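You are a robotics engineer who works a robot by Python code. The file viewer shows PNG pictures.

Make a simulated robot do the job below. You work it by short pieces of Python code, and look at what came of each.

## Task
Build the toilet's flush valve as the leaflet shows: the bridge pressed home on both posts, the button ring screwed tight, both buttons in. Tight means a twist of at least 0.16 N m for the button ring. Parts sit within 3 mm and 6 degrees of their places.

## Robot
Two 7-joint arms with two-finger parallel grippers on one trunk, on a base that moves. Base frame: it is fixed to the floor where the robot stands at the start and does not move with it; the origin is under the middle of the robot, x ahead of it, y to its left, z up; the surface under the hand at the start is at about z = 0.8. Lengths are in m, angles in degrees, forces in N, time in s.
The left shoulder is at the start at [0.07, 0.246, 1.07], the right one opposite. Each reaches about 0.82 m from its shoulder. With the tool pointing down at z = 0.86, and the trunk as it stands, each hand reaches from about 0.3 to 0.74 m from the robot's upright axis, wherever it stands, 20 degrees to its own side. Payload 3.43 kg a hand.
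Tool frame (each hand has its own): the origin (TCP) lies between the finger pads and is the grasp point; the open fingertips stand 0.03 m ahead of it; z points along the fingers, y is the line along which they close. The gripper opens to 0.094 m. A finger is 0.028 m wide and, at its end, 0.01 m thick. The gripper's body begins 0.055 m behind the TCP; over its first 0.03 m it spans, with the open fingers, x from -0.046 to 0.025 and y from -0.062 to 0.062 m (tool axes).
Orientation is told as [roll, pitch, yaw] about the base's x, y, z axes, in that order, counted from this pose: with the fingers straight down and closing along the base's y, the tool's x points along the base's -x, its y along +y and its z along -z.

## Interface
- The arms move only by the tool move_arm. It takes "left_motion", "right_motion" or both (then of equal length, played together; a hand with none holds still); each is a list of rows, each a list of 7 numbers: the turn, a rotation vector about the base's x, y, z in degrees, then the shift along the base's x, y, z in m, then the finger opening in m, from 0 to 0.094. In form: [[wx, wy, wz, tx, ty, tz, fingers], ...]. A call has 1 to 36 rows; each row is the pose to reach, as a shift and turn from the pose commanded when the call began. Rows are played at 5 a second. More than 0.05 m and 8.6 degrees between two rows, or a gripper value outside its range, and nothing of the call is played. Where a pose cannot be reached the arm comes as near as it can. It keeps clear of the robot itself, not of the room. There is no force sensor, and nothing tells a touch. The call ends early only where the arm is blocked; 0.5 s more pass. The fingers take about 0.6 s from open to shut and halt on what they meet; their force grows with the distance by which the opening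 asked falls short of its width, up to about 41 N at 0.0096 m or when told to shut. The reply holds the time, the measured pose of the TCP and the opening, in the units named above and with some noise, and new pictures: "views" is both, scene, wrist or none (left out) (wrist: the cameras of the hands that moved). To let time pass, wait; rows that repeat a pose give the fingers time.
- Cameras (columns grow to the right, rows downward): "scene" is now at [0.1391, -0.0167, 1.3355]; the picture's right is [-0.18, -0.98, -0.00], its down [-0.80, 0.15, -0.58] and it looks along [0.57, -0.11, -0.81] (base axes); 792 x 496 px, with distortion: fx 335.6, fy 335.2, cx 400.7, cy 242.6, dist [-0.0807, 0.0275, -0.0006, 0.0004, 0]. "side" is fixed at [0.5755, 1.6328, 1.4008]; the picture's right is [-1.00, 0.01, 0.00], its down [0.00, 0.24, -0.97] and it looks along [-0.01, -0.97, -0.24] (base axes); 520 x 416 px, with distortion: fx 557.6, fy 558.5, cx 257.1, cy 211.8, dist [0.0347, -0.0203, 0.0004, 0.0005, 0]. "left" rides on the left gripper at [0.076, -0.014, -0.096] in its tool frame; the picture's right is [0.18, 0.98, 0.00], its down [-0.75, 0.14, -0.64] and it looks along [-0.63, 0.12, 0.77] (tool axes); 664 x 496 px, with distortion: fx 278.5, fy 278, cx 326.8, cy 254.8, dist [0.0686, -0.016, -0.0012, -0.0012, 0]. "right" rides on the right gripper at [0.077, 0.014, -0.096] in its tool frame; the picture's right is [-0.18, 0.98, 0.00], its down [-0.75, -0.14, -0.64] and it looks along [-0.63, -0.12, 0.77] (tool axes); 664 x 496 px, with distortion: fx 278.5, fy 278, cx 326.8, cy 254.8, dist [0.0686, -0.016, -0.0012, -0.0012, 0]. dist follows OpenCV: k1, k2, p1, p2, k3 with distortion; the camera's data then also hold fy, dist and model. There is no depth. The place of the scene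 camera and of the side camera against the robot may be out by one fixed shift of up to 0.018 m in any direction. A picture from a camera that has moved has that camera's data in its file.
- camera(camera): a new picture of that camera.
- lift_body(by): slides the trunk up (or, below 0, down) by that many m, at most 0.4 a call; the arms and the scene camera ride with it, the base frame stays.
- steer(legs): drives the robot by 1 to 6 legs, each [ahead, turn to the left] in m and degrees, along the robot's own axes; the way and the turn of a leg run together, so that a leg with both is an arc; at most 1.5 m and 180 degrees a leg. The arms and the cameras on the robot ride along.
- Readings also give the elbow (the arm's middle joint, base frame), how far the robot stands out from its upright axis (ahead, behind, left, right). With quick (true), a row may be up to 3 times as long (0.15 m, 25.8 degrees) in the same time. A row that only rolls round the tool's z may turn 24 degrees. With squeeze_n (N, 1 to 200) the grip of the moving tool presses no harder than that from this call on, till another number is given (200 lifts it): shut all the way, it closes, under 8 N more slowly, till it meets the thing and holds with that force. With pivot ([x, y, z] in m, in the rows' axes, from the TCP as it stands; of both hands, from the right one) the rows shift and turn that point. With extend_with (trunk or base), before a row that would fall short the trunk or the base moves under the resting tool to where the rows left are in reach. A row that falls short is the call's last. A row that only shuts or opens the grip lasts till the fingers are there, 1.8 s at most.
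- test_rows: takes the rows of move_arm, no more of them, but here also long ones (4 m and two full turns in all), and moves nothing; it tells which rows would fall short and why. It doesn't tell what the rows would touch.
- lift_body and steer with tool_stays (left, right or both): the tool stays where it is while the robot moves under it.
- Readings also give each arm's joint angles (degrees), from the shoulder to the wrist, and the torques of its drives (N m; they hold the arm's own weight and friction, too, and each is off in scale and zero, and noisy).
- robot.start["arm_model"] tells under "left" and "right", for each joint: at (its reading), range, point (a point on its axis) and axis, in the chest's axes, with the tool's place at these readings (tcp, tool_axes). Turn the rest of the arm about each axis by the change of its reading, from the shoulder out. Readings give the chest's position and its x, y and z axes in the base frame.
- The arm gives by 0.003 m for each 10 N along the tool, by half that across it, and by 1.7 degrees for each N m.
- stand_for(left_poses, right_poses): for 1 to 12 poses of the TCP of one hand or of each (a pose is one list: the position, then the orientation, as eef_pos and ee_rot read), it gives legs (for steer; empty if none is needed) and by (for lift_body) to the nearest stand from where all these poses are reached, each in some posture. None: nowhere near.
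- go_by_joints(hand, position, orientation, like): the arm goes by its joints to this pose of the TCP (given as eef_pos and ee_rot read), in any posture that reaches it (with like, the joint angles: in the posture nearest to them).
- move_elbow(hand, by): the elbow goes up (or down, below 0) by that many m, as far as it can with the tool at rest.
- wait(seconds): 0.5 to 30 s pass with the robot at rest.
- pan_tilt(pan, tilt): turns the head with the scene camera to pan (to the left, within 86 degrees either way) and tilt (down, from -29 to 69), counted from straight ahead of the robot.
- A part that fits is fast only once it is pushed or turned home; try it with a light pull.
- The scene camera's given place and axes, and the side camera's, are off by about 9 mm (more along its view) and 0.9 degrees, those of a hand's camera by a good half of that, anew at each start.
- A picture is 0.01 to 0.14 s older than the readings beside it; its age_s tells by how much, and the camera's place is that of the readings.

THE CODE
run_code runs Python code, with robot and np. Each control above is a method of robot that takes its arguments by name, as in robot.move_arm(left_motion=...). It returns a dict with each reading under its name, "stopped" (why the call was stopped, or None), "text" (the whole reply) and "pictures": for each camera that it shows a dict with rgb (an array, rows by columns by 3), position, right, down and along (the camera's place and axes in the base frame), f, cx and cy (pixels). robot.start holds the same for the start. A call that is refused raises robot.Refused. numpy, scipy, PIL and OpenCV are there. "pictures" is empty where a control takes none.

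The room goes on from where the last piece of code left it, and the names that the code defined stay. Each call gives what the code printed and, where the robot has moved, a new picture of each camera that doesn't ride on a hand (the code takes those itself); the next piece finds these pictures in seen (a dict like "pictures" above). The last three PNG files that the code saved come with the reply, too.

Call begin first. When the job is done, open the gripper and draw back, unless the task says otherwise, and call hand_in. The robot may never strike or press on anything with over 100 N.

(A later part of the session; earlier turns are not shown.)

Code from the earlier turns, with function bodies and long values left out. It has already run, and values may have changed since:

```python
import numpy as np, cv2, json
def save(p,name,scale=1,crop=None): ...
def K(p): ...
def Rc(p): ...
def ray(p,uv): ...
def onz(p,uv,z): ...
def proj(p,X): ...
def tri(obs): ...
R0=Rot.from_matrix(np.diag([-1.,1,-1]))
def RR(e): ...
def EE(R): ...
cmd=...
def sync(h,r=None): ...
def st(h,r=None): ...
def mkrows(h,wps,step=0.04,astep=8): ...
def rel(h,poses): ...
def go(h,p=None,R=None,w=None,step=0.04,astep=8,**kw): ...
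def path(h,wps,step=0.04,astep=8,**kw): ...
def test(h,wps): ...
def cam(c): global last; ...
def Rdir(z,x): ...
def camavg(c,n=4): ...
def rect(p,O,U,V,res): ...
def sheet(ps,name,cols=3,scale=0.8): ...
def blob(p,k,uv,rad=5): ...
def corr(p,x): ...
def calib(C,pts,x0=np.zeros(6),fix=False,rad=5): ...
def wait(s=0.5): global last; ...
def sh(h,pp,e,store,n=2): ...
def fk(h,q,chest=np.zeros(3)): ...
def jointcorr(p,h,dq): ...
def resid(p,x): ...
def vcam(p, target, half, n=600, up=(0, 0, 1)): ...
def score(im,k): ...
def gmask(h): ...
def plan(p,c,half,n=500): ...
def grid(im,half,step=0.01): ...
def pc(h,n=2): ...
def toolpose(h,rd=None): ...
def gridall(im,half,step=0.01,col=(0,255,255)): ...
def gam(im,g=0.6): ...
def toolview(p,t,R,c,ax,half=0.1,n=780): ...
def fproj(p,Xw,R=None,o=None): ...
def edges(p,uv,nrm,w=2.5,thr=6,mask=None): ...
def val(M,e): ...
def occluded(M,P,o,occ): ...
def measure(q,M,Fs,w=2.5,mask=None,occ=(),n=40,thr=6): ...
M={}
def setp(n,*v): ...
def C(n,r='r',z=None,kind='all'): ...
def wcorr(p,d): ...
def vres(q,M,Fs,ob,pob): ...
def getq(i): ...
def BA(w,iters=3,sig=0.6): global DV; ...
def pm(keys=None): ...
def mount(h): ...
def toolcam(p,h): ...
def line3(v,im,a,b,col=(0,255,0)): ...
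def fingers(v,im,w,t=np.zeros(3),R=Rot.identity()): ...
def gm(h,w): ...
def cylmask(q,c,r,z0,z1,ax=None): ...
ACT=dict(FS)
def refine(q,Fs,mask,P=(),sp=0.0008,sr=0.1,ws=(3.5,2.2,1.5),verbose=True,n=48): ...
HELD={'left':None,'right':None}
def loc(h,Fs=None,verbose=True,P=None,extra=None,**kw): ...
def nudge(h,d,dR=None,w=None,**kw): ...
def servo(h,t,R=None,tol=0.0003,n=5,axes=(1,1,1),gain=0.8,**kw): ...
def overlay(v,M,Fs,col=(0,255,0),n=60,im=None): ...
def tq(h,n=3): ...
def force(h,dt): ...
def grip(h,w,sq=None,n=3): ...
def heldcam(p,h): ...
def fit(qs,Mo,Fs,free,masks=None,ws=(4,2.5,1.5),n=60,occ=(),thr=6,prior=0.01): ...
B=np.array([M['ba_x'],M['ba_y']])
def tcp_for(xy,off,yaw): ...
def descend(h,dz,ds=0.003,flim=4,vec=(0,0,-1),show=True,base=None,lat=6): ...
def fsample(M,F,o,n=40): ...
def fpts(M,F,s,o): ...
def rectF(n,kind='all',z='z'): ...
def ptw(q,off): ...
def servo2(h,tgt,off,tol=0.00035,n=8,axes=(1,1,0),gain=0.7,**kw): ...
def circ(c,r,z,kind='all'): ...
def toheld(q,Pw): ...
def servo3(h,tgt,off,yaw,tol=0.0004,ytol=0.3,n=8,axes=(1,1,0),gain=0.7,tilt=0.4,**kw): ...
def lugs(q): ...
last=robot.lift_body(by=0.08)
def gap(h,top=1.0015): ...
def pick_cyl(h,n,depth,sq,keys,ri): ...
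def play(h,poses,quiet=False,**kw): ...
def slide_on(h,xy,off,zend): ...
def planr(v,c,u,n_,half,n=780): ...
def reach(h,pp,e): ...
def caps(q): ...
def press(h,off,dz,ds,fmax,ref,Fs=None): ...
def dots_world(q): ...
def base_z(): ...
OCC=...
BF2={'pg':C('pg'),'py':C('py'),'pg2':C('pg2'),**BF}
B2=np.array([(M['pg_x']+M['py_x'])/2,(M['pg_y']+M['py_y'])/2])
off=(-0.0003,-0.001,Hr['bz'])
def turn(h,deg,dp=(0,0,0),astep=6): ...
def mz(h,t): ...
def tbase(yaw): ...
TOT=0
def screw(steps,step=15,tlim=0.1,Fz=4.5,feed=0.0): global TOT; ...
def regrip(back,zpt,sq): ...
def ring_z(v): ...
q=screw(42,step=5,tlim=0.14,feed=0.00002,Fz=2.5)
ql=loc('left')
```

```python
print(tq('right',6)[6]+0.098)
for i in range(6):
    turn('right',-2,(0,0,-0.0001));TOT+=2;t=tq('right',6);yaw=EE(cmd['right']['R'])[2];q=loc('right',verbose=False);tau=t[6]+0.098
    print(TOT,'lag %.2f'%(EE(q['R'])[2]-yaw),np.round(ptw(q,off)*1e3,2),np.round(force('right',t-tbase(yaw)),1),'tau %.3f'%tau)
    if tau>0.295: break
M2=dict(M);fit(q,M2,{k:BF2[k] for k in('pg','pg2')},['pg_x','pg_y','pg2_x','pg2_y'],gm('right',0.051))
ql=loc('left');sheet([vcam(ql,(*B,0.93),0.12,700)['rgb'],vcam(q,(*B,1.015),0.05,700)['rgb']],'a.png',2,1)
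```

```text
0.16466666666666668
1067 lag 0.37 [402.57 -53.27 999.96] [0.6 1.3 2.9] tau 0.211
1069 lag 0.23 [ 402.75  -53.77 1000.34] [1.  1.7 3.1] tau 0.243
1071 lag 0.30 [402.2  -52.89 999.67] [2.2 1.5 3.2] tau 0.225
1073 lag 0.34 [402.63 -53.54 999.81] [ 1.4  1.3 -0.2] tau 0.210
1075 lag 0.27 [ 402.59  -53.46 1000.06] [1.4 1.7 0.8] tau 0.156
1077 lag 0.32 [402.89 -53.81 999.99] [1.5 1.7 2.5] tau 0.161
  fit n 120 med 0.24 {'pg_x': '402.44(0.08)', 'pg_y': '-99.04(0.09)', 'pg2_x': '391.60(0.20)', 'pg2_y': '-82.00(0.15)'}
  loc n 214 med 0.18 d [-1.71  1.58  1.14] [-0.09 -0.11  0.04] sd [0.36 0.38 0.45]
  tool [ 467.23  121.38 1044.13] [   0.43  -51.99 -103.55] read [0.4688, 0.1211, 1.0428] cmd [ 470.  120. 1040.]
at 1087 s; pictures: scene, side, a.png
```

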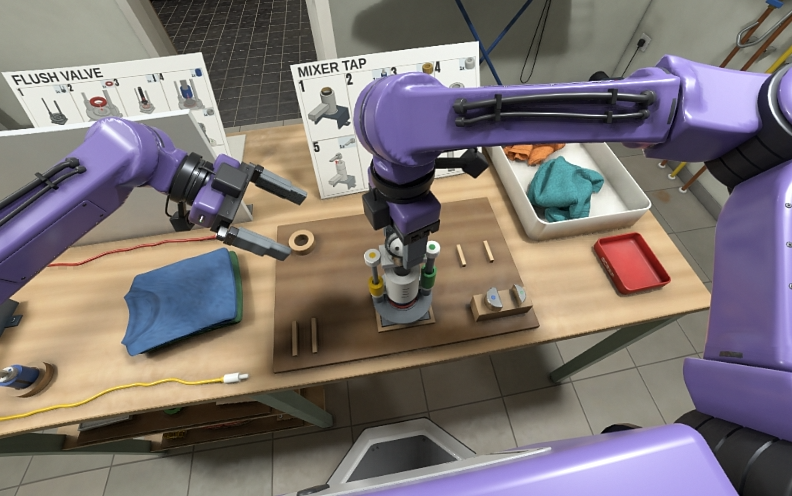

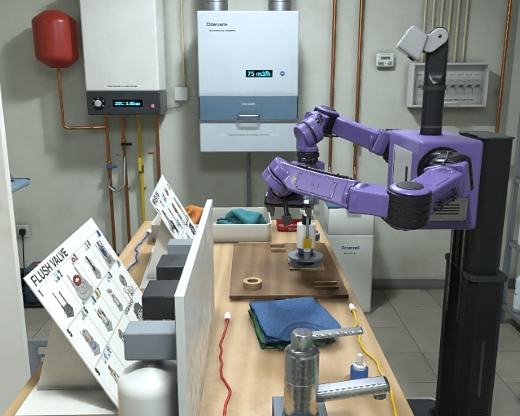

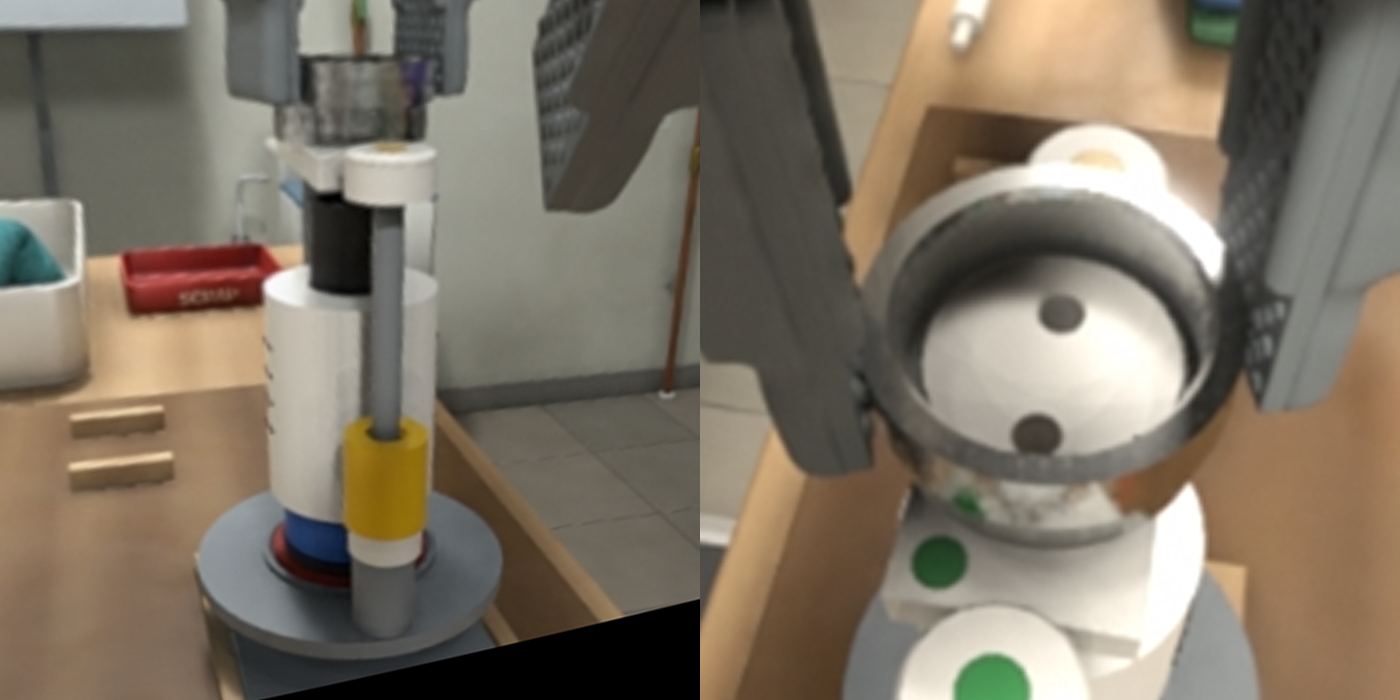

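```python
grip('right',0.0,18,4);print(tq('right',3)[6]+0.098)
for i in range(8):
    turn('right',-1.5,(0,0,0));TOT+=1.5;t0=last['right_joint torques'][6]+0.098;t=tq('right',3);yaw=EE(cmd['right']['R'])[2];q=loc('right',verbose=False);tau=t[6]+0.098
    print(TOT,'lag %.2f'%(EE(q['R'])[2]-yaw),np.round(ptw(q,off)*1e3,2),np.round(force('right',t-tbase(yaw)),1),'tau %.3f first %.2f'%(tau,t0))
    if tau>0.29: break
M2=dict(M);fit(q,M2,{k:BF2[k] for k in('pg','pg2')},['pg_x','pg_y','pg2_x','pg2_y'],gm('right',0.051))
ql=loc('left');sheet([vcam(ql,(*B,0.93),0.12,700)['rgb'],vcam(q,(*B,1.015),0.05,700)['rgb']],'a.png',2,1)
```

```text
width 0.0509
0.26133333333333336
1078.5 lag 0.36 [402.66 -53.75 999.72] [0.4 1.4 0.4] tau 0.288 first 0.32
1080.0 lag 0.21 [402.66 -53.07 999.56] [0.5 0.8 3. ] tau 0.285 first 0.34
1081.5 lag 0.43 [402.76 -53.02 999.22] [-0.1  0.7  3.3] tau 0.335 first 0.36
  fit n 120 med 0.24 {'pg_x': '402.08(0.07)', 'pg_y': '-98.46(0.07)', 'pg2_x': '391.38(0.21)', 'pg2_y': '-81.35(0.18)'}
  loc n 214 med 0.18 d [-1.74  0.85  1.33] [-0.05 -0.09  0.05] sd [0.37 0.38 0.45]
  tool [ 467.02  120.55 1044.41] [   0.41  -51.94 -103.52] read [0.4686, 0.121, 1.043] cmd [ 470.  120. 1040.]
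at 1096 s; pictures: scene, side, a.png
```

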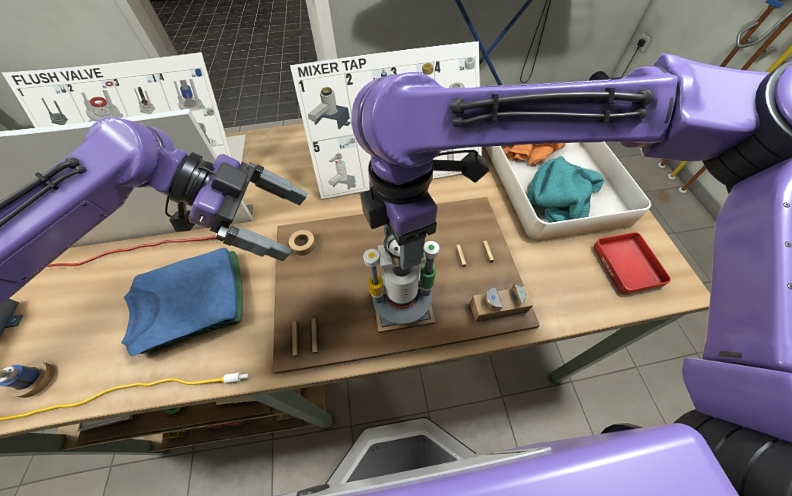

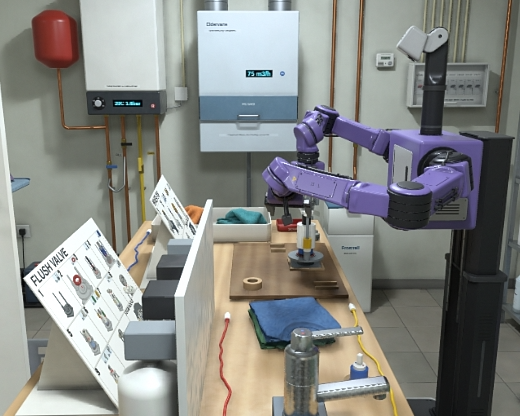

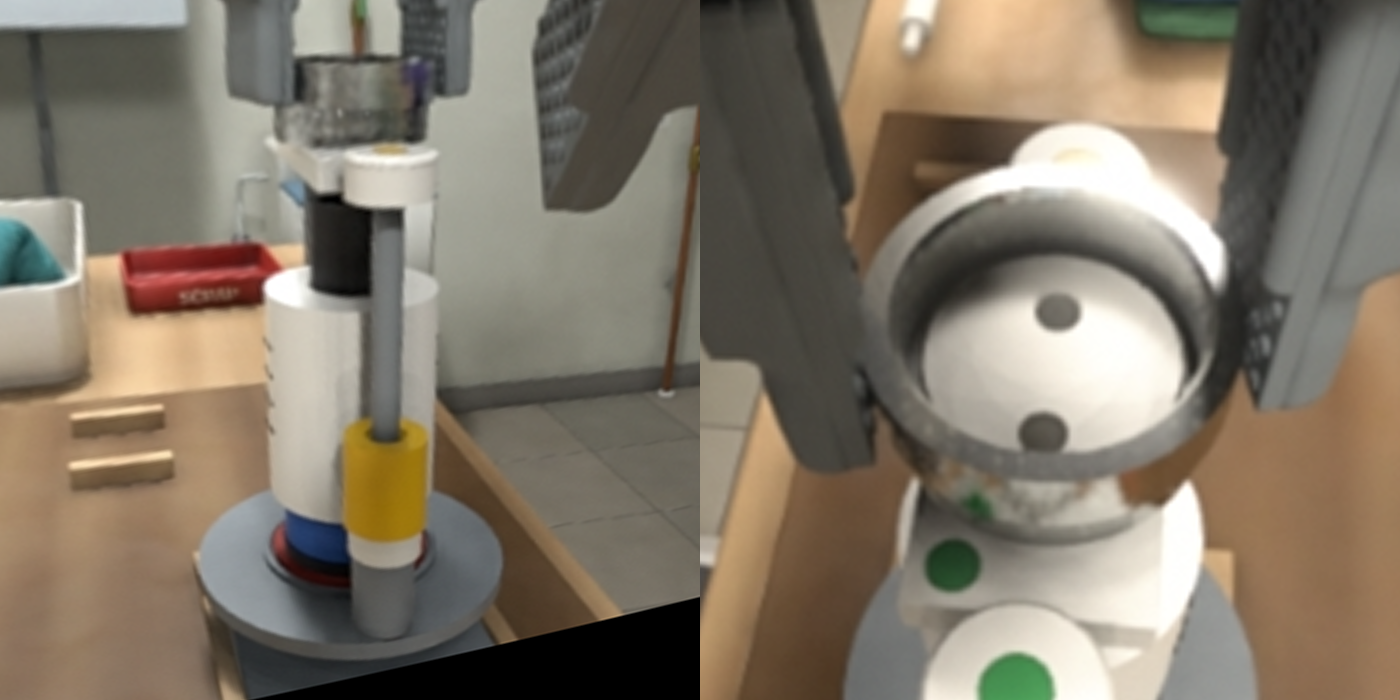

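```python
grip('right',0.066,None,4);HELD['right']=None;print('zero',tq('right',4)[6]+0.098)
nudge('right',(0,0,0.02),step=0.004);nudge('right',(0,0,0.02),step=0.01);wait(0.5);v1=loc('right')
go('right',(0.42,-0.06,1.085),(0,0,0),step=0.01);wait(0.5);v2=loc('right')
m=gm('right',0.066)
M.update(ri_x=B2[0],ri_y=B2[1],ri_z=1.027)
fit([v1,v2],M,{'a':C('ri',kind='all')},['ri_x','ri_y','ri_z'],[m,m])
fit([v1,v2],M,BF2,[k+'_'+a for k in('pg','py','pg2') for a in 'xyz']+['h1_x','h1_y','h2_x','h2_y','bo_z'],[m,m])
OCC.append(('ri_x','ri_y',1.002,1.027,0.027))
BU=np.array([0.3575,-0.238])
go('right',(0.40,-0.24,1.07),(0,0,0),w=0.06,step=0.02);go('right',(0.385,-0.238,0.98),step=0.01);go('right',(0.385,-0.238,0.935),step=0.006);wait(0.5);u1=loc('right')
go('right',(0.355,-0.238,0.935),(0,0,0),step=0.006);wait(0.5);u2=loc('right')
go('right',(0.36,-0.225,0.935),(0,0,90),step=0.006);wait(0.5);u3=loc('right')
sheet([overlay(vcam(v2,(*B,1.01),0.06,520),M,{**BF2,'a':C('ri')},n=16)]+[gam(vcam(u,(*BU,0.87),0.055,520)['rgb'],0.8) for u in(u2,u3)],'a.png',3,1)
sheet([gridall(plan(u,(*BU,0.876),0.05,780),0.05,0.005) for u in(u1,u3)],'b.png',2,1)
```

```text
width 0.0655
zero 0.005500000000000005
  loc n 170 med 0.12 d [-0.68 -0.02  0.72] [ 0.03 -0.01  0.05] sd [0.44 0.41 0.37]
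  tool [ 402.15  -52.98 1083.18] [ -0.27   0.16 103.42] read [0.4055, -0.0528, 1.0839] cmd [ 403.3  -54.2 1081.9]
right t 1105.3 pos [0.4202, -0.0595, 1.0848] rot [-0.1, 0.1, 0.0] w 0.0655 err mm [ 0.2  0.5 -0.2] stop None
  loc n 274 med 0.13 d [-0.36  0.37 -0.03] [-0.04  0.08  0.01] sd [0.35 0.32 0.18]
  tool [ 420.05  -59.76 1085.45] [-0.09  0.18  0.17] read [0.4209, -0.06, 1.0863] cmd [ 420.  -60. 1085.]
  fit n 115 med 0.19 {'ri_x': '402.39(0.09)', 'ri_y': '-53.08(0.08)', 'ri_z': '1026.14(0.19)'}
  fit n 597 med 0.17 {'pg_x': '401.88(0.07)', 'pg_y': '-98.30(0.07)', 'pg_z': '1004.22(0.21)', 'py_x': '403.19(0.09)', 'py_y': '-7.88(0.11)', 'py_z': '1004.44(0.26)', 'pg2_x': '391.12(0.09)', 'pg2_y': '-81.09(0.09)', 'pg2_z': '1001.37(0.30)', 'h1_x': '402.71(0.10)', 'h1_y': '-45.04(0.09)', 'h2_x': '402.42(0.14)', 'h2_y': '-65.53(0.09)', 'bo_z': '1013.07(0.21)'}
right t 1109.4 pos [0.4012, -0.2421, 1.0706] rot [-0.2, 0.0, 0.1] w 0.0602 err mm [ 1.2 -2.1  0.6] stop None
right t 1112.1 pos [0.3855, -0.2382, 0.981] rot [-0.2, 0.0, 0.1] w 0.0602 err mm [ 0.5 -0.2  1. ] stop None
right t 1114.2 pos [0.3855, -0.2372, 0.9346] rot [-0.2, 0.0, 0.1] w 0.0602 err mm [ 0.5  0.8 -0.4] stop None
  loc n 120 med 0.21 d [ 0.08  0.06 -0.7 ] [-0.03  0.04  0.03] sd [0.22 0.28 0.23]
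  tool [ 384.95 -236.83  935.7 ] [-0.14  0.03  0.18] read [0.3853, -0.2372, 0.9345] cmd [ 385. -238.  935.]
right t 1116.4 pos [0.3554, -0.238, 0.9344] rot [-0.2, 0.0, 0.1] w 0.0602 err mm [ 0.4  0.  -0.6] stop None
  loc n 137 med 0.20 d [ 1.1  -0.34  0.72] [ 0.02 -0.01 -0.04] sd [0.22 0.29 0.25]
  tool [ 355.18 -238.15  934.58] [-0.17  0.08  0.14] read [0.3552, -0.2377, 0.9345] cmd [ 355. -238.  935.]
right t 1119.8 pos [0.3604, -0.2238, 0.9348] rot [0.1, 0.0, 89.9] w 0.0602 err mm [ 0.4  1.2 -0.2] stop None
  loc n 173 med 0.12 d [ 0.13  0.71 -0.19] [-0.01  0.01  0.02] sd [0.21 0.27 0.27]
  tool [ 358.04 -225.07  935.2 ] [ 0.04  0.01 89.86] read [0.3606, -0.2236, 0.9347] cmd [ 360. -225.  935.]
at 1120 s; pictures: scene, side, a.png, b.png
```

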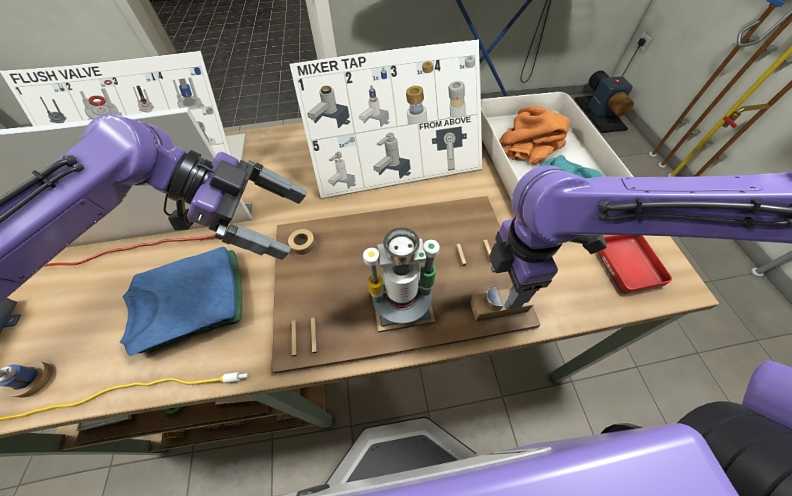

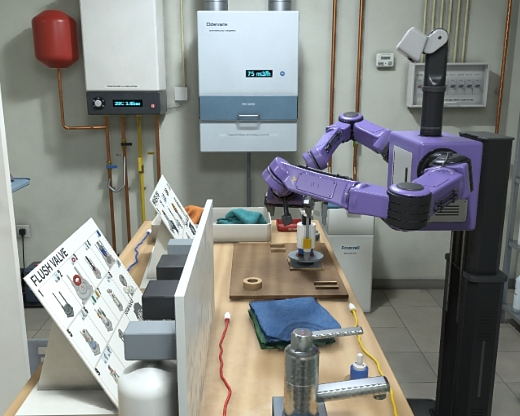

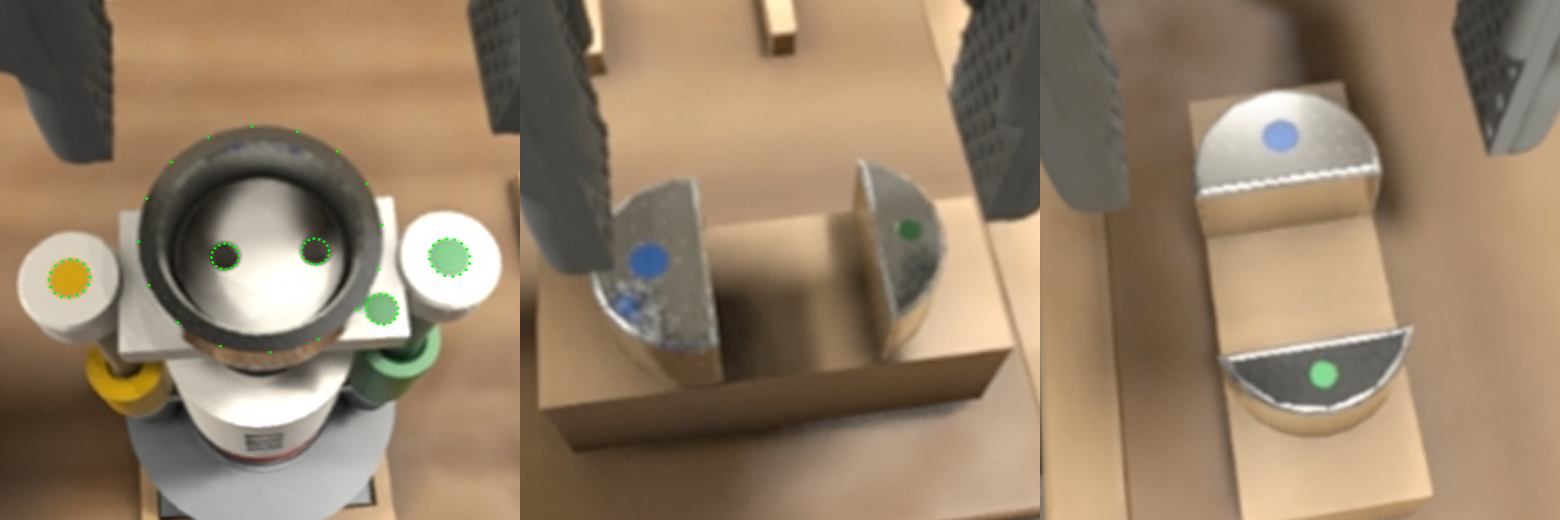

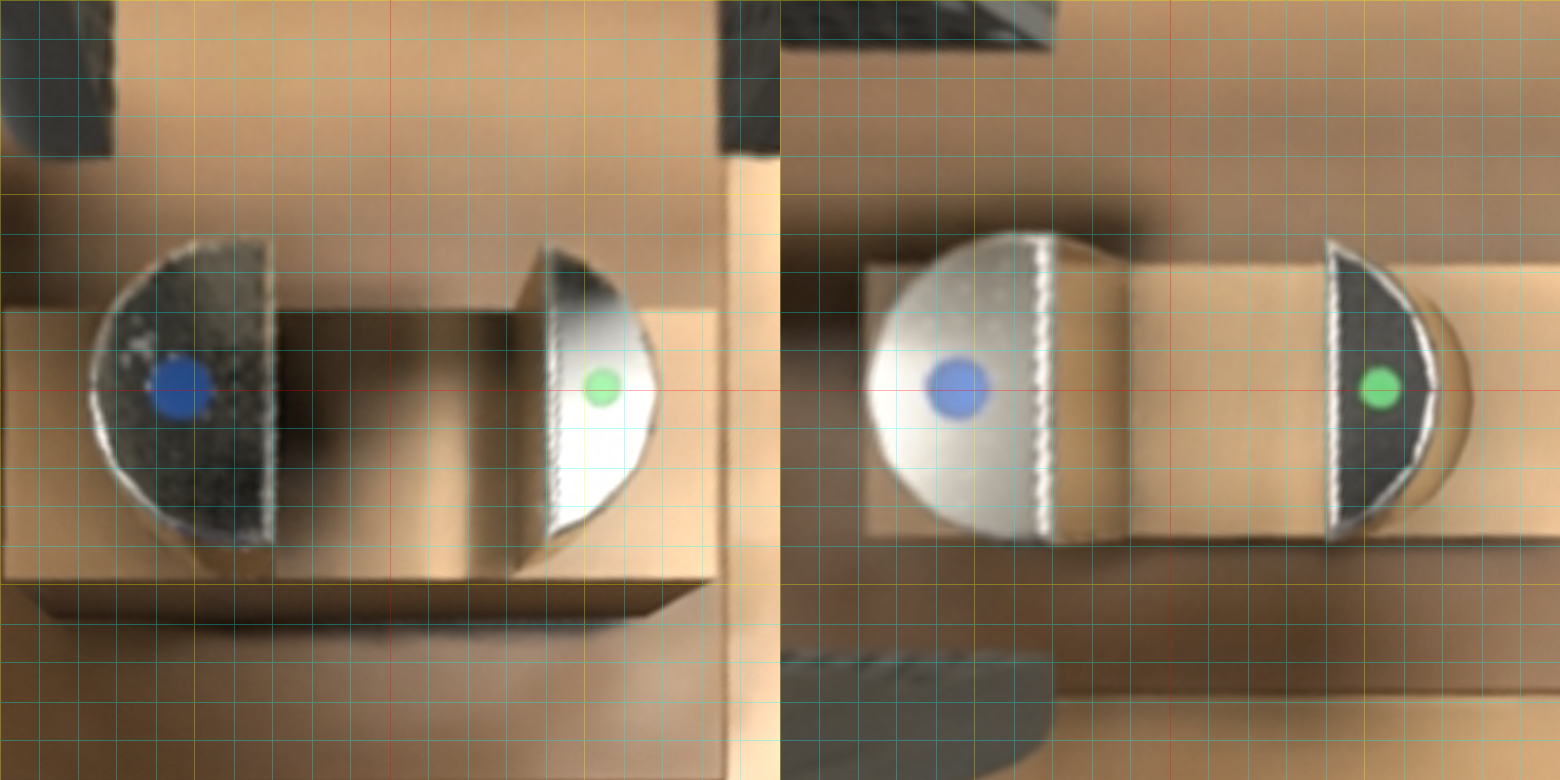

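```python
M.update(pbb_r=0.004,pbg_r=0.0026);ACTP=[]
UF={'bb':C('pbb'),'bg':C('pbg')}
fit([u1,u2,u3],M,UF,['pbb_x','pbb_y','pbb_z','pbb_r','pbg_x','pbg_y','pbg_z','pbg_r'],ws=(3,2,1.5))
ACT.update(UF)
GB=np.array([M['pbg_x'],M['pbg_y']])
go('right',(*GB,0.935),(0,0,0),w=0.028,step=0.006);go('right',(*GB,0.915),step=0.004)
q=servo3('right',(*GB,M['pbg_z']+0.005),(0,-0.0011,-0.03),0,tol=0.0006,axes=(1,1,1),n=5,tilt=0.3)
nudge('right',(0,0,-0.014),step=0.003)
q=servo3('right',(*GB,M['pbg_z']-0.009),(0,-0.0011,-0.03),0,tol=0.0006,axes=(1,1,1),n=4,tilt=0.3);qpre=q
save(gam(vcam(q,(*GB,0.87),0.04,700)['rgb'],0.8),'a.png')
```

```text
fit n 348 med 0.14 {'pbb_x': '357.58(0.09)', 'pbb_y': '-211.06(0.10)', 'pbb_z': '876.44(0.20)', 'pbb_r': '3.98(0.05)', 'pbg_x': '357.64(0.07)', 'pbg_y': '-265.12(0.06)', 'pbg_z': '876.35(0.18)', 'pbg_r': '2.45(0.04)'}
right t 1123.3 pos [0.3587, -0.2637, 0.9354] rot [0.1, -0.1, 0.2] w 0.0282 err mm [1.1 1.4 0.4] stop None
right t 1125.1 pos [0.3578, -0.2632, 0.9158] rot [0.2, -0.1, 0.0] w 0.0282 err mm [0.2 1.9 0.8] stop None
  servo [-0.26  0.69 -3.68][-0.05  0.14  0.03] [ 0.72  0.5  -1.7 ][0.   0.11 0.02] [-0.46  0.73 -0.48][-0.03  0.12  0.02] [-0.44  0.75 -0.54][-0.03  0.12  0.  ] [ 1.05  0.39 -0.29][-0.02  0.1   0.01] [ 0.89 -0.55 -0.28][-0.02  0.12  0.04] pt [ 356.75 -264.58  881.62] rot [ 0.02 -0.12 -0.04]
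  servo [-0.91 -0.99  0.05][0.   0.14 0.02] [ 0.34 -0.09 -0.07][0.02 0.14 0.04] pt [ 357.3  -265.03  867.42] rot [-0.02 -0.14 -0.04]
at 1134 s; pictures: scene, side, a.png
```

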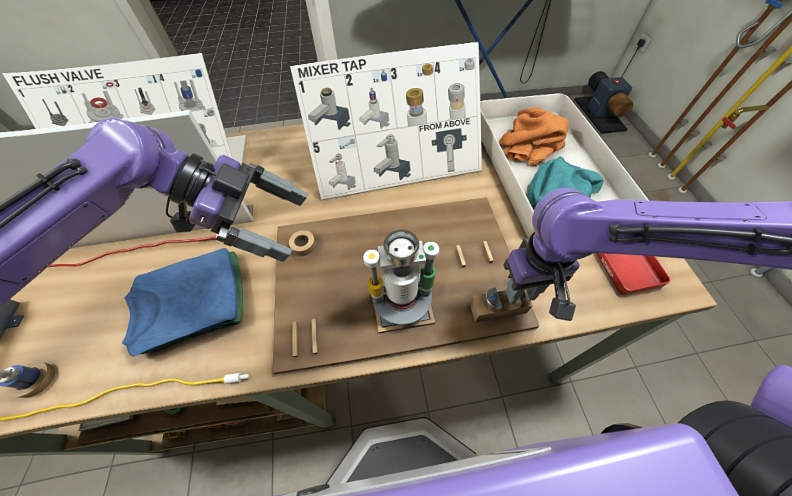

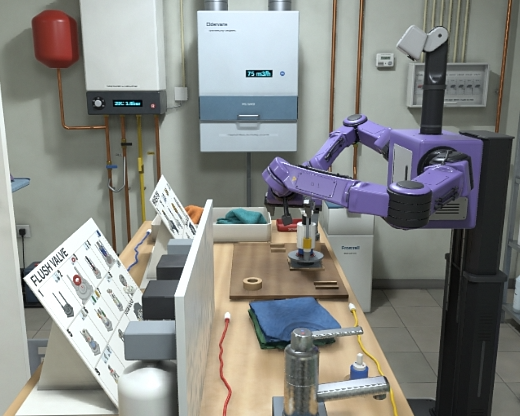

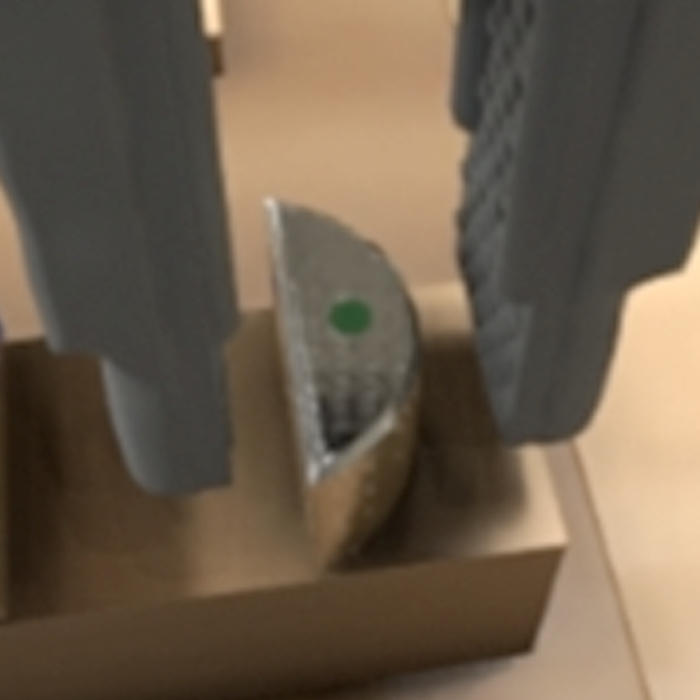

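```python
ACT.pop('bg');zt=qpre['t'][2]
grip('right',0.0,22,6);wait(0.5);qg=loc('right')
ok=descend('right',0.045,ds=0.005,vec=(0,0,1),flim=5);assert ok
nudge('right',(0,0,0.03),step=0.01);wait(0.5);p=pc('right');print(last['right_width'])
c=toheld(qpre,(*GB,M['pbg_z']));print(c*1e3)
Hn={'x':c[0],'y':c[1],'z':c[2],'r':M['pbg_r']};HN={'a':('c','x','y','z','r','all')}
hq=heldcam(p,'right');fit(hq,Hn,HN,['x','y'],None)
HELD['right']=cylmask(hq,(0,0.012),0.022,Hn['z']-0.021,Hn['z']+0.001)
H2=np.array([M['h2_x'],M['h2_y']]);H1=np.array([M['h1_x'],M['h1_y']])
vy=np.degrees(np.arctan2(M['py_y']-M['pg_y'],M['py_x']-M['pg_x']))-90;print('valve yaw',vy)
go('right',(0.37,-0.24,1.13),step=0.02);go('right',(*H2,1.13),(0,0,vy),step=0.012);go('right',(*H2,1.115),step=0.004);wait(0.5);q=loc('right');ql=loc('left')
sheet([gam(vcam(ql,(*H2,1.06),0.05,700)['rgb'],0.8),overlay(vcam(hq,(0,0,-0.03),0.04,700),Hn,HN,n=16)],'a.png',2,1)
```

```text
width 0.0138
  loc n 134 med 0.15 d [ 1.3  -0.98 -0.24] [-0.12  0.01 -0.01] sd [0.21 0.18 0.29]
  tool [ 357.58 -264.02  897.14] [ 0.   -0.12 -0.04] read [0.3581, -0.2645, 0.8976] cmd [ 357.4 -263.7  896.3]
906:1.2 911:0.8 916:1.3 921:0.3 926:-2.2 931:-1.8 936:-2.2 941:-2.0
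0.0138
[  0.3621  -1.1916 -21.0753]
  fit n 60 med 0.22 {'x': '0.40(0.12)', 'y': '-1.03(0.14)'}
valve yaw -0.826409688949127
right t 1149.4 pos [0.3684, -0.238, 1.1299] rot [0.1, -0.1, -0.1] w 0.0138 err mm [-1.6  2.  -0.1] stop None
right t 1153.0 pos [0.4027, -0.0629, 1.1307] rot [-0.1, 0.0, -0.5] w 0.0138 err mm [0.3 2.6 0.7] stop None
right t 1154.3 pos [0.4026, -0.0629, 1.116] rot [-0.1, -0.1, -0.5] w 0.0138 err mm [0.2 2.6 1. ] stop None
  loc n 283 med 0.10 d [-0.23 -0.02  1.03] [0.06 0.   0.04] sd [0.41 0.36 0.21]
  tool [ 401.6   -63.8  1115.84] [-0.12 -0.05 -0.5 ] read [0.4025, -0.0629, 1.1157] cmd [ 402.4  -65.5 1115. ]
  loc n 213 med 0.17 d [-1.62  0.82  1.29] [-0.05 -0.1   0.04] sd [0.37 0.37 0.45]
  tool [ 467.31  120.32 1044.26] [   0.38  -51.94 -103.51] read [0.4695, 0.121, 1.0432] cmd [ 470.  120. 1040.]
at 1155 s; pictures: scene, side, a.png
```

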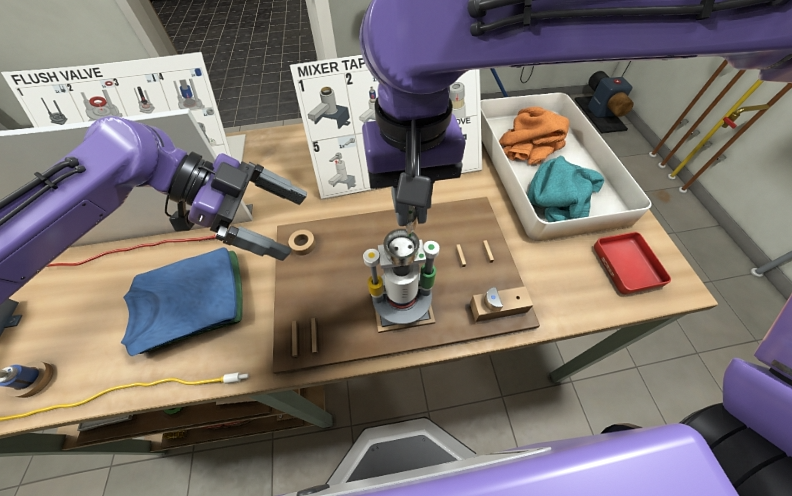

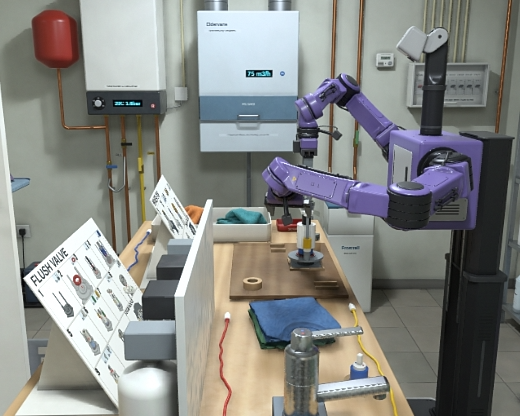

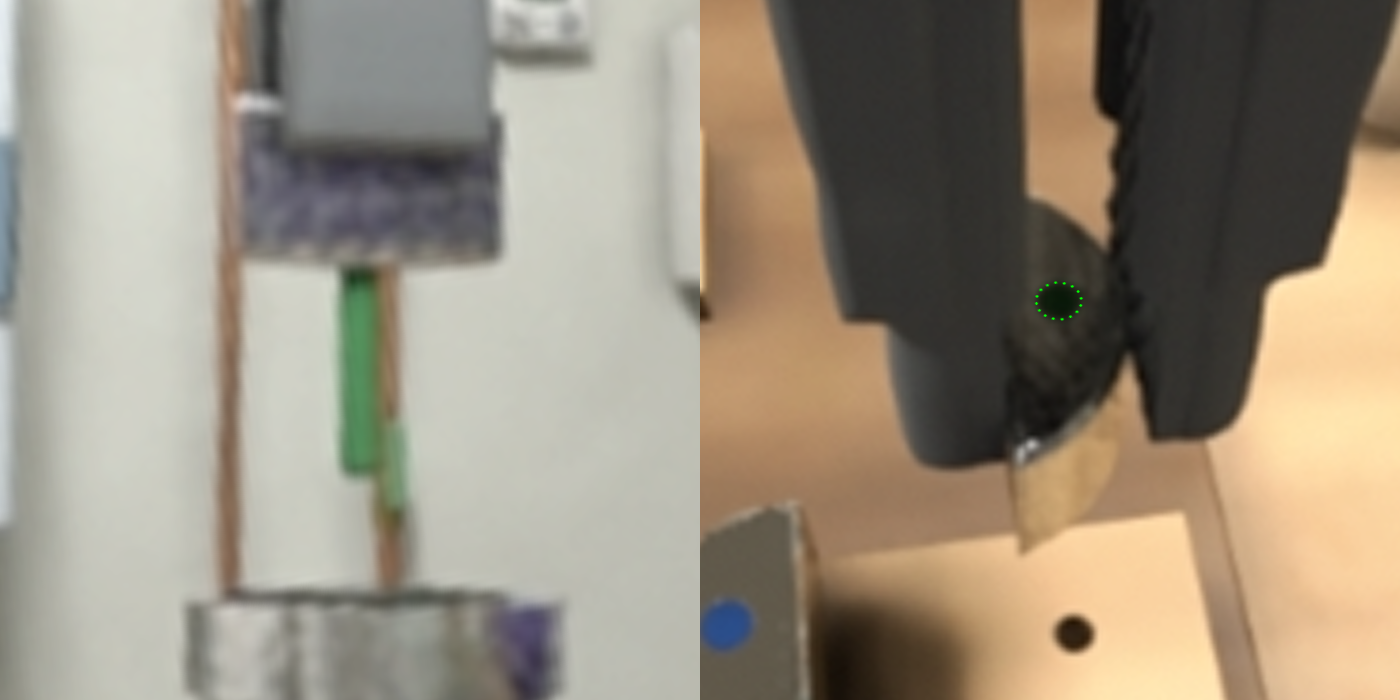

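```python
def stem_lat(ql,Pw,col,half=0.012,dz=(0.004,0.024)):
    # lateral offset (m) of the stem from Pw along the left camera's right vector, extrapolated to the tip
    v=vcam(ql,np.array(Pw)+(0,0,0.012),0.02,400);im=v['rgb'].astype(float)
    s=(im[...,1]-(im[...,0]+im[...,2])/2) if col=='g' else (im[...,2]-(im[...,0]+im[...,1])/2)
    zs=[];us=[]
    for z in np.arange(dz[0],dz[1],0.001):
        u0,v0=fproj(v,np.array(Pw)+(0,0,z));a=int(u0-50);row=s[int(v0)-4:int(v0)+5,a:a+101].mean(0);pk=row[30:70].max();i=30+row[30:70].argmax()
        l=i;r=i
        while l>0 and row[l]>pk/2:l-=1
        while r<100 and row[r]>pk/2:r+=1
        if l>0 and r<100 and 35<r-l<70: zs.append(z);us.append((a+(l+r)/2-u0)*1e-4)
    return (np.mean(us),np.polyfit(zs,us,1)[0],len(us),v) if len(us)>4 else (np.nan,0,0,v)
def stem_in_hand(Hn,col,yaws,tipz):
    rows=[];rhs=[];ims=[];off=np.array([Hn['x'],Hn['y'],tipz])
    for y in yaws:
        go('right',None,(0,0,y),quiet=True);wait(0.5);q=loc('right',verbose=False);ql=loc('left',verbose=False)
        Pw=ptw(q,off);d,sl,n,v=stem_lat(ql,Pw,col);rt=v['right']
        # bias of the left camera, from the ring's outline
        M2=dict(M,c=0.);F={'l':('l',lambda M:M['ri_x']+rt[0]*M['c'],lambda M:M['ri_y']+rt[1]*M['c'],1.017,1.024,'ri_r')}
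        fit(ql,M2,F,['c'],None,ws=(2.5,1.5))
        rh=(q['R']*R0.inv()).inv().apply(rt);print(y,'lat %.2f slope %.2f deg n %d ringbias %.2f'%(d*1e3,np.degrees(sl),n,M2['c']*1e3),np.round(rh,2))
        if n: rows.append([rh[0],rh[1],1]);rhs.append(d-M2['c'])
        ims.append(v['rgb'])
    A=np.array(rows);x=np.linalg.lstsq(A,np.array(rhs),rcond=None)[0];print('dx,dy,bias',x*1e3,'res',(A@x-rhs)*1e3);sheet(ims,'a.png',len(ims),0.7);return x
tipz=Hn['z']-0.050
xs=stem_in_hand(Hn,'g',[-50,0,45,90,135],tipz)
```

```text
fit n 30 med 0.27 {'c': '0.10(0.24)'}
-50 lat 0.53 slope -2.24 deg n 20 ringbias 0.10 [-0.81 -0.59  0.  ]
  fit n 30 med 0.18 {'c': '0.11(0.19)'}
0 lat 0.71 slope -0.03 deg n 20 ringbias 0.11 [-0.97  0.24  0.  ]
  fit n 30 med 0.23 {'c': '0.06(0.21)'}
45 lat 1.01 slope -0.28 deg n 20 ringbias 0.06 [-0.52  0.85  0.  ]
  fit n 30 med 0.21 {'c': '0.12(0.20)'}
90 lat 0.65 slope -2.86 deg n 19 ringbias 0.12 [ 0.24  0.97 -0.  ]
  fit n 30 med 0.23 {'c': '0.10(0.21)'}
135 lat 0.76 slope -1.24 deg n 20 ringbias 0.10 [ 0.86  0.5  -0.01]
dx,dy,bias [-0.0811  0.2414  0.5206] res [ 0.0167  0.0526 -0.1814  0.2048 -0.0927]
at 1167 s; pictures: scene, side, a.png
```

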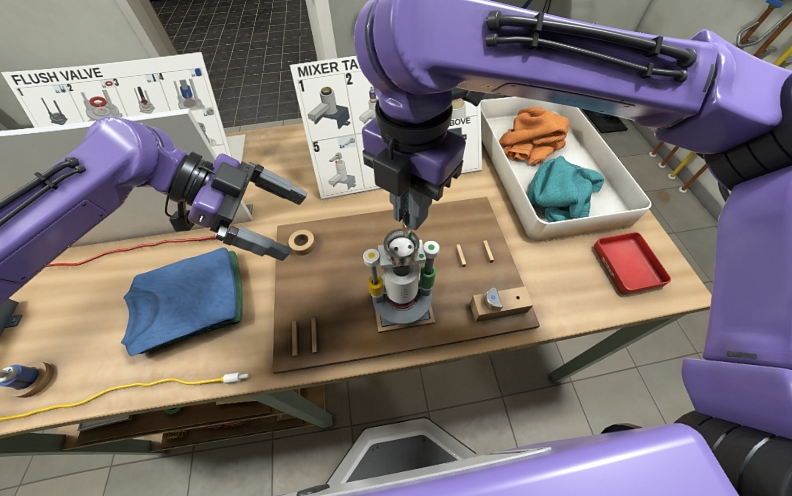

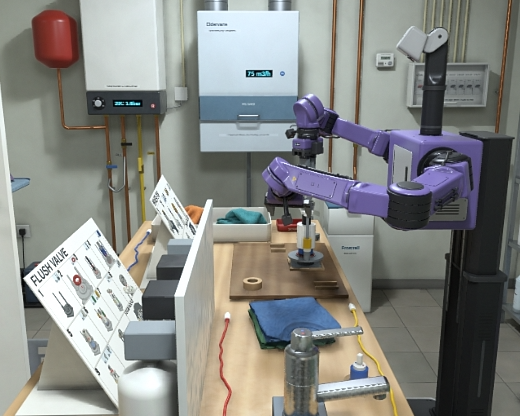

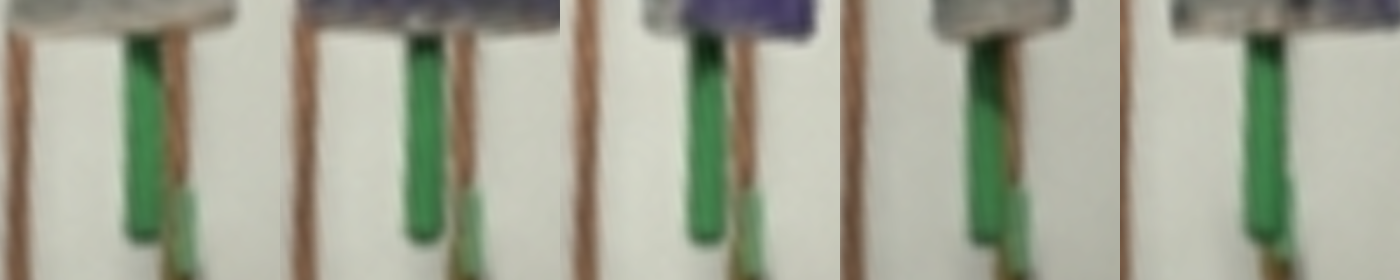

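```python
off=(Hn['x']+xs[0],Hn['y']+xs[1],tipz-0.002)
OCC=[c for c in OCC if not(isinstance(c[0],float) or c[0] in('bo_x',))]+[(B[0],B[1]+s*0.02,0.992,1.000,0.021) for s in(1,-1)]
ACT.update(dg=C('pg'),dy=C('py'),dg2=C('pg2'),rg=C('ri'))
go('right',None,(0,0,vy));nudge('right',(0,0,-0.02),step=0.003)
q=servo3('right',(*H2,1.017),off,vy,axes=(1,1,1),tol=0.0005,n=3,tilt=0.3)
q=servo2('right',(*H2,1.017),off,tol=0.00025,n=10);q=loc('right')
a=gam(overlay(vcam(q,(*B,1.03),0.06,700),M,{k:ACT[k] for k in('dg','dy','dg2','rg')},n=20),0.8)
ok=descend('right',0.010,ds=0.001,flim=2.2);q=loc('right');print(ptw(q,off)*1e3);ql=loc('left')
sheet([a,gam(vcam(ql,(*H2,1.04),0.05,700)['rgb'],0.8)],'a.png',2,1)
```

```text
right t 1170.7 pos [0.4027, -0.0641, 1.1152] rot [-0.2, 0.0, -0.9] w 0.0138 err mm [0.3 1.4 0.2] stop None
  servo [ 0.69 -0.31 -4.67][ 0.02 -0.08 -0.01] [ 0.32 -1.48 -1.69][ 0.04 -0.09 -0.03] [-0.63 -0.33 -0.57][ 0.03 -0.09 -0.04] [0.42 0.41 0.54][ 0.03 -0.07 -0.  ] pt [ 402.    -65.94 1016.46] rot [-0.03  0.07 -0.83]
  servo [0.42 0.37 0.  ] [ 0.18  0.31 -0.  ] [-0.93  0.4  -0.  ] [-0.11  0.16  0.  ] pt [ 402.53  -65.69 1016.97] rot [-0.03  0.06 -0.83]
  loc n 496 med 0.14 d [-0.26  0.68  0.61] [-0.   -0.01  0.15] sd [0.13 0.11 0.12]
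  tool [ 402.3   -64.86 1090.05] [-0.03  0.06 -0.83] read [0.403, -0.0648, 1.0905] cmd [ 402.5  -66.3 1090.1]
1088:0.8 1087:1.0 1086:0.2 1085:-0.9 1084:-0.2 1083:-1.0 1082:-0.4 1081:0.2 1080:1.2
  loc n 498 med 0.14 d [0.02 1.14 0.24] [-0.03 -0.07  0.  ] sd [0.12 0.1  0.11]
  tool [ 402.15  -64.51 1079.86] [-0.04  0.08 -0.81] read [0.4029, -0.0626, 1.0798] cmd [ 402.5  -66.3 1080.1]
[ 402.3516  -65.3525 1006.7802]
  loc n 289 med 0.17 d [-1.36  1.16  2.04] [ 0.   -0.05  0.03] sd [0.33 0.31 0.26]
  tool [ 467.65  120.76 1044.81] [   0.28  -51.9  -103.45] read [0.4695, 0.1211, 1.0431] cmd [ 470.  120. 1040.]
at 1190 s; pictures: scene, side, a.png
```

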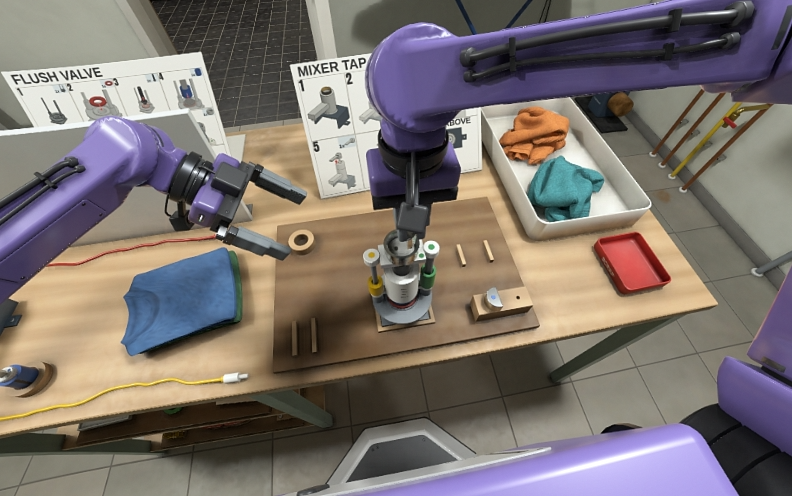

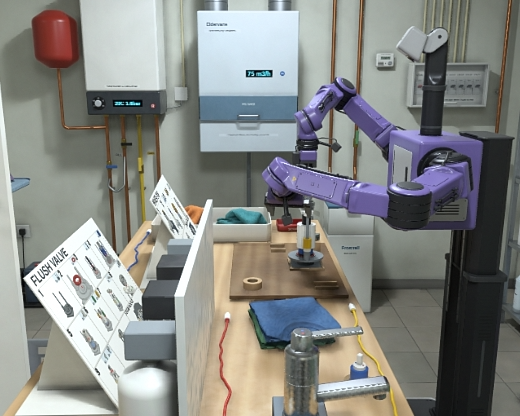

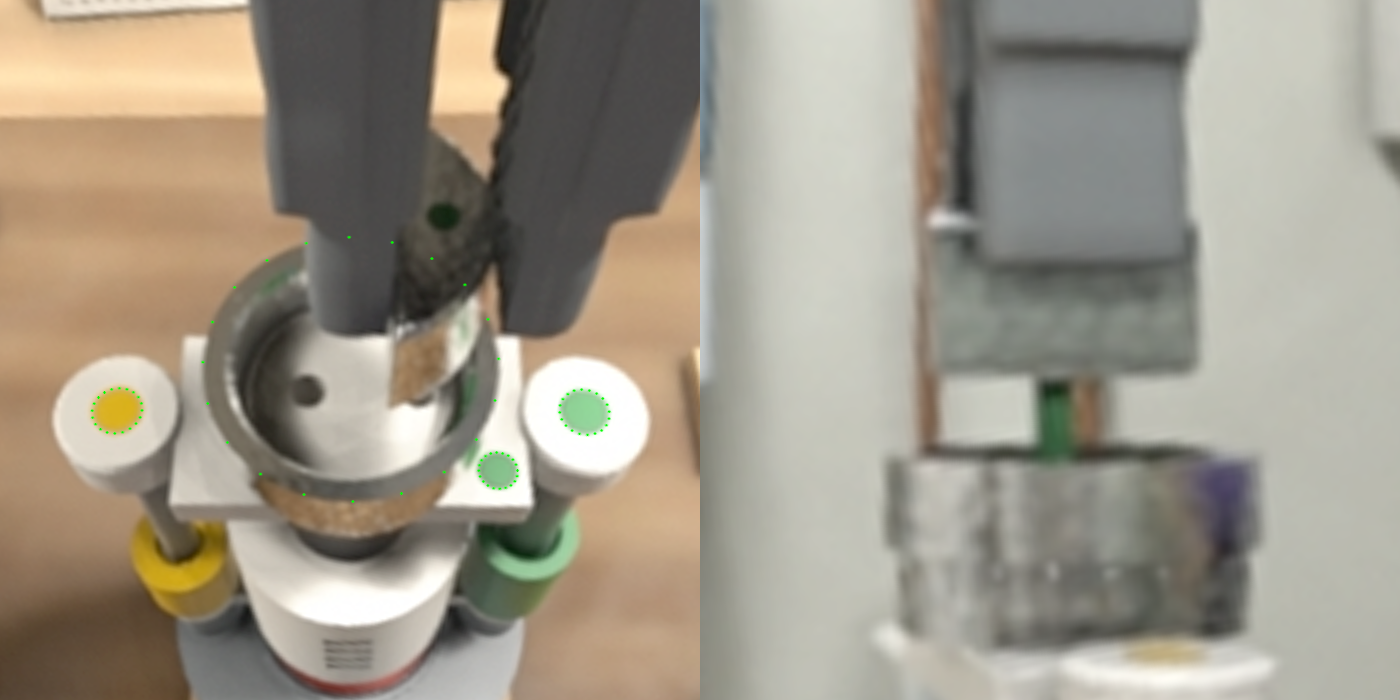

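```python
ok=descend('right',0.028,ds=0.0015,flim=2.5,base=descend.ref);q=loc('right');print(ptw(q,off)*1e3,'top',ptw(q,(0,0,Hn['z']))[2],'tips',q['t'][2]-0.03);ql=loc('left')
sheet([gam(vcam(q,(*B,1.03),0.05,700)['rgb'],0.8),gam(vcam(ql,(*H2,1.02),0.05,700)['rgb'],0.8)],'a.png',2,1)
```

```text
1079:0.1 1077:1.1 1076:1.1 1074:-0.4 1073:-0.2 1071:0.5 1070:-2.1 1068:-0.9 1067:0.7 1065:1.3 1064:-0.4 1062:0.8 1061:0.4 1059:0.9 1058:0.9 1056:0.4 1055:2.2 1053:6.5
CONTACT [ 0.1122 -0.1384  6.5372] cmd [ 0.4025 -0.0663  1.0531] read [0.4027, -0.0666, 1.0576]
  loc n 488 med 0.16 d [ 0.21 -0.18  1.3 ] [ 0.06 -0.12  0.02] sd [0.12 0.09 0.1 ]
  tool [ 402.66  -65.25 1057.38] [-0.03 -0.11 -0.83] read [0.4027, -0.0666, 1.0576] cmd [ 402.5  -66.3 1053.1]
[403.1081 -66.0733 984.3062] top 1.0363051494828468 tips 1.0273804291805801
  loc n 283 med 0.20 d [-0.75  0.11  0.66] [ 0.11 -0.06  0.13] sd [0.33 0.33 0.26]
  tool [ 466.88  120.92 1045.15] [   0.37  -51.91 -103.5 ] read [0.4671, 0.1225, 1.0434] cmd [ 470.  120. 1040.]
at 1202 s; pictures: scene, side, a.png
```

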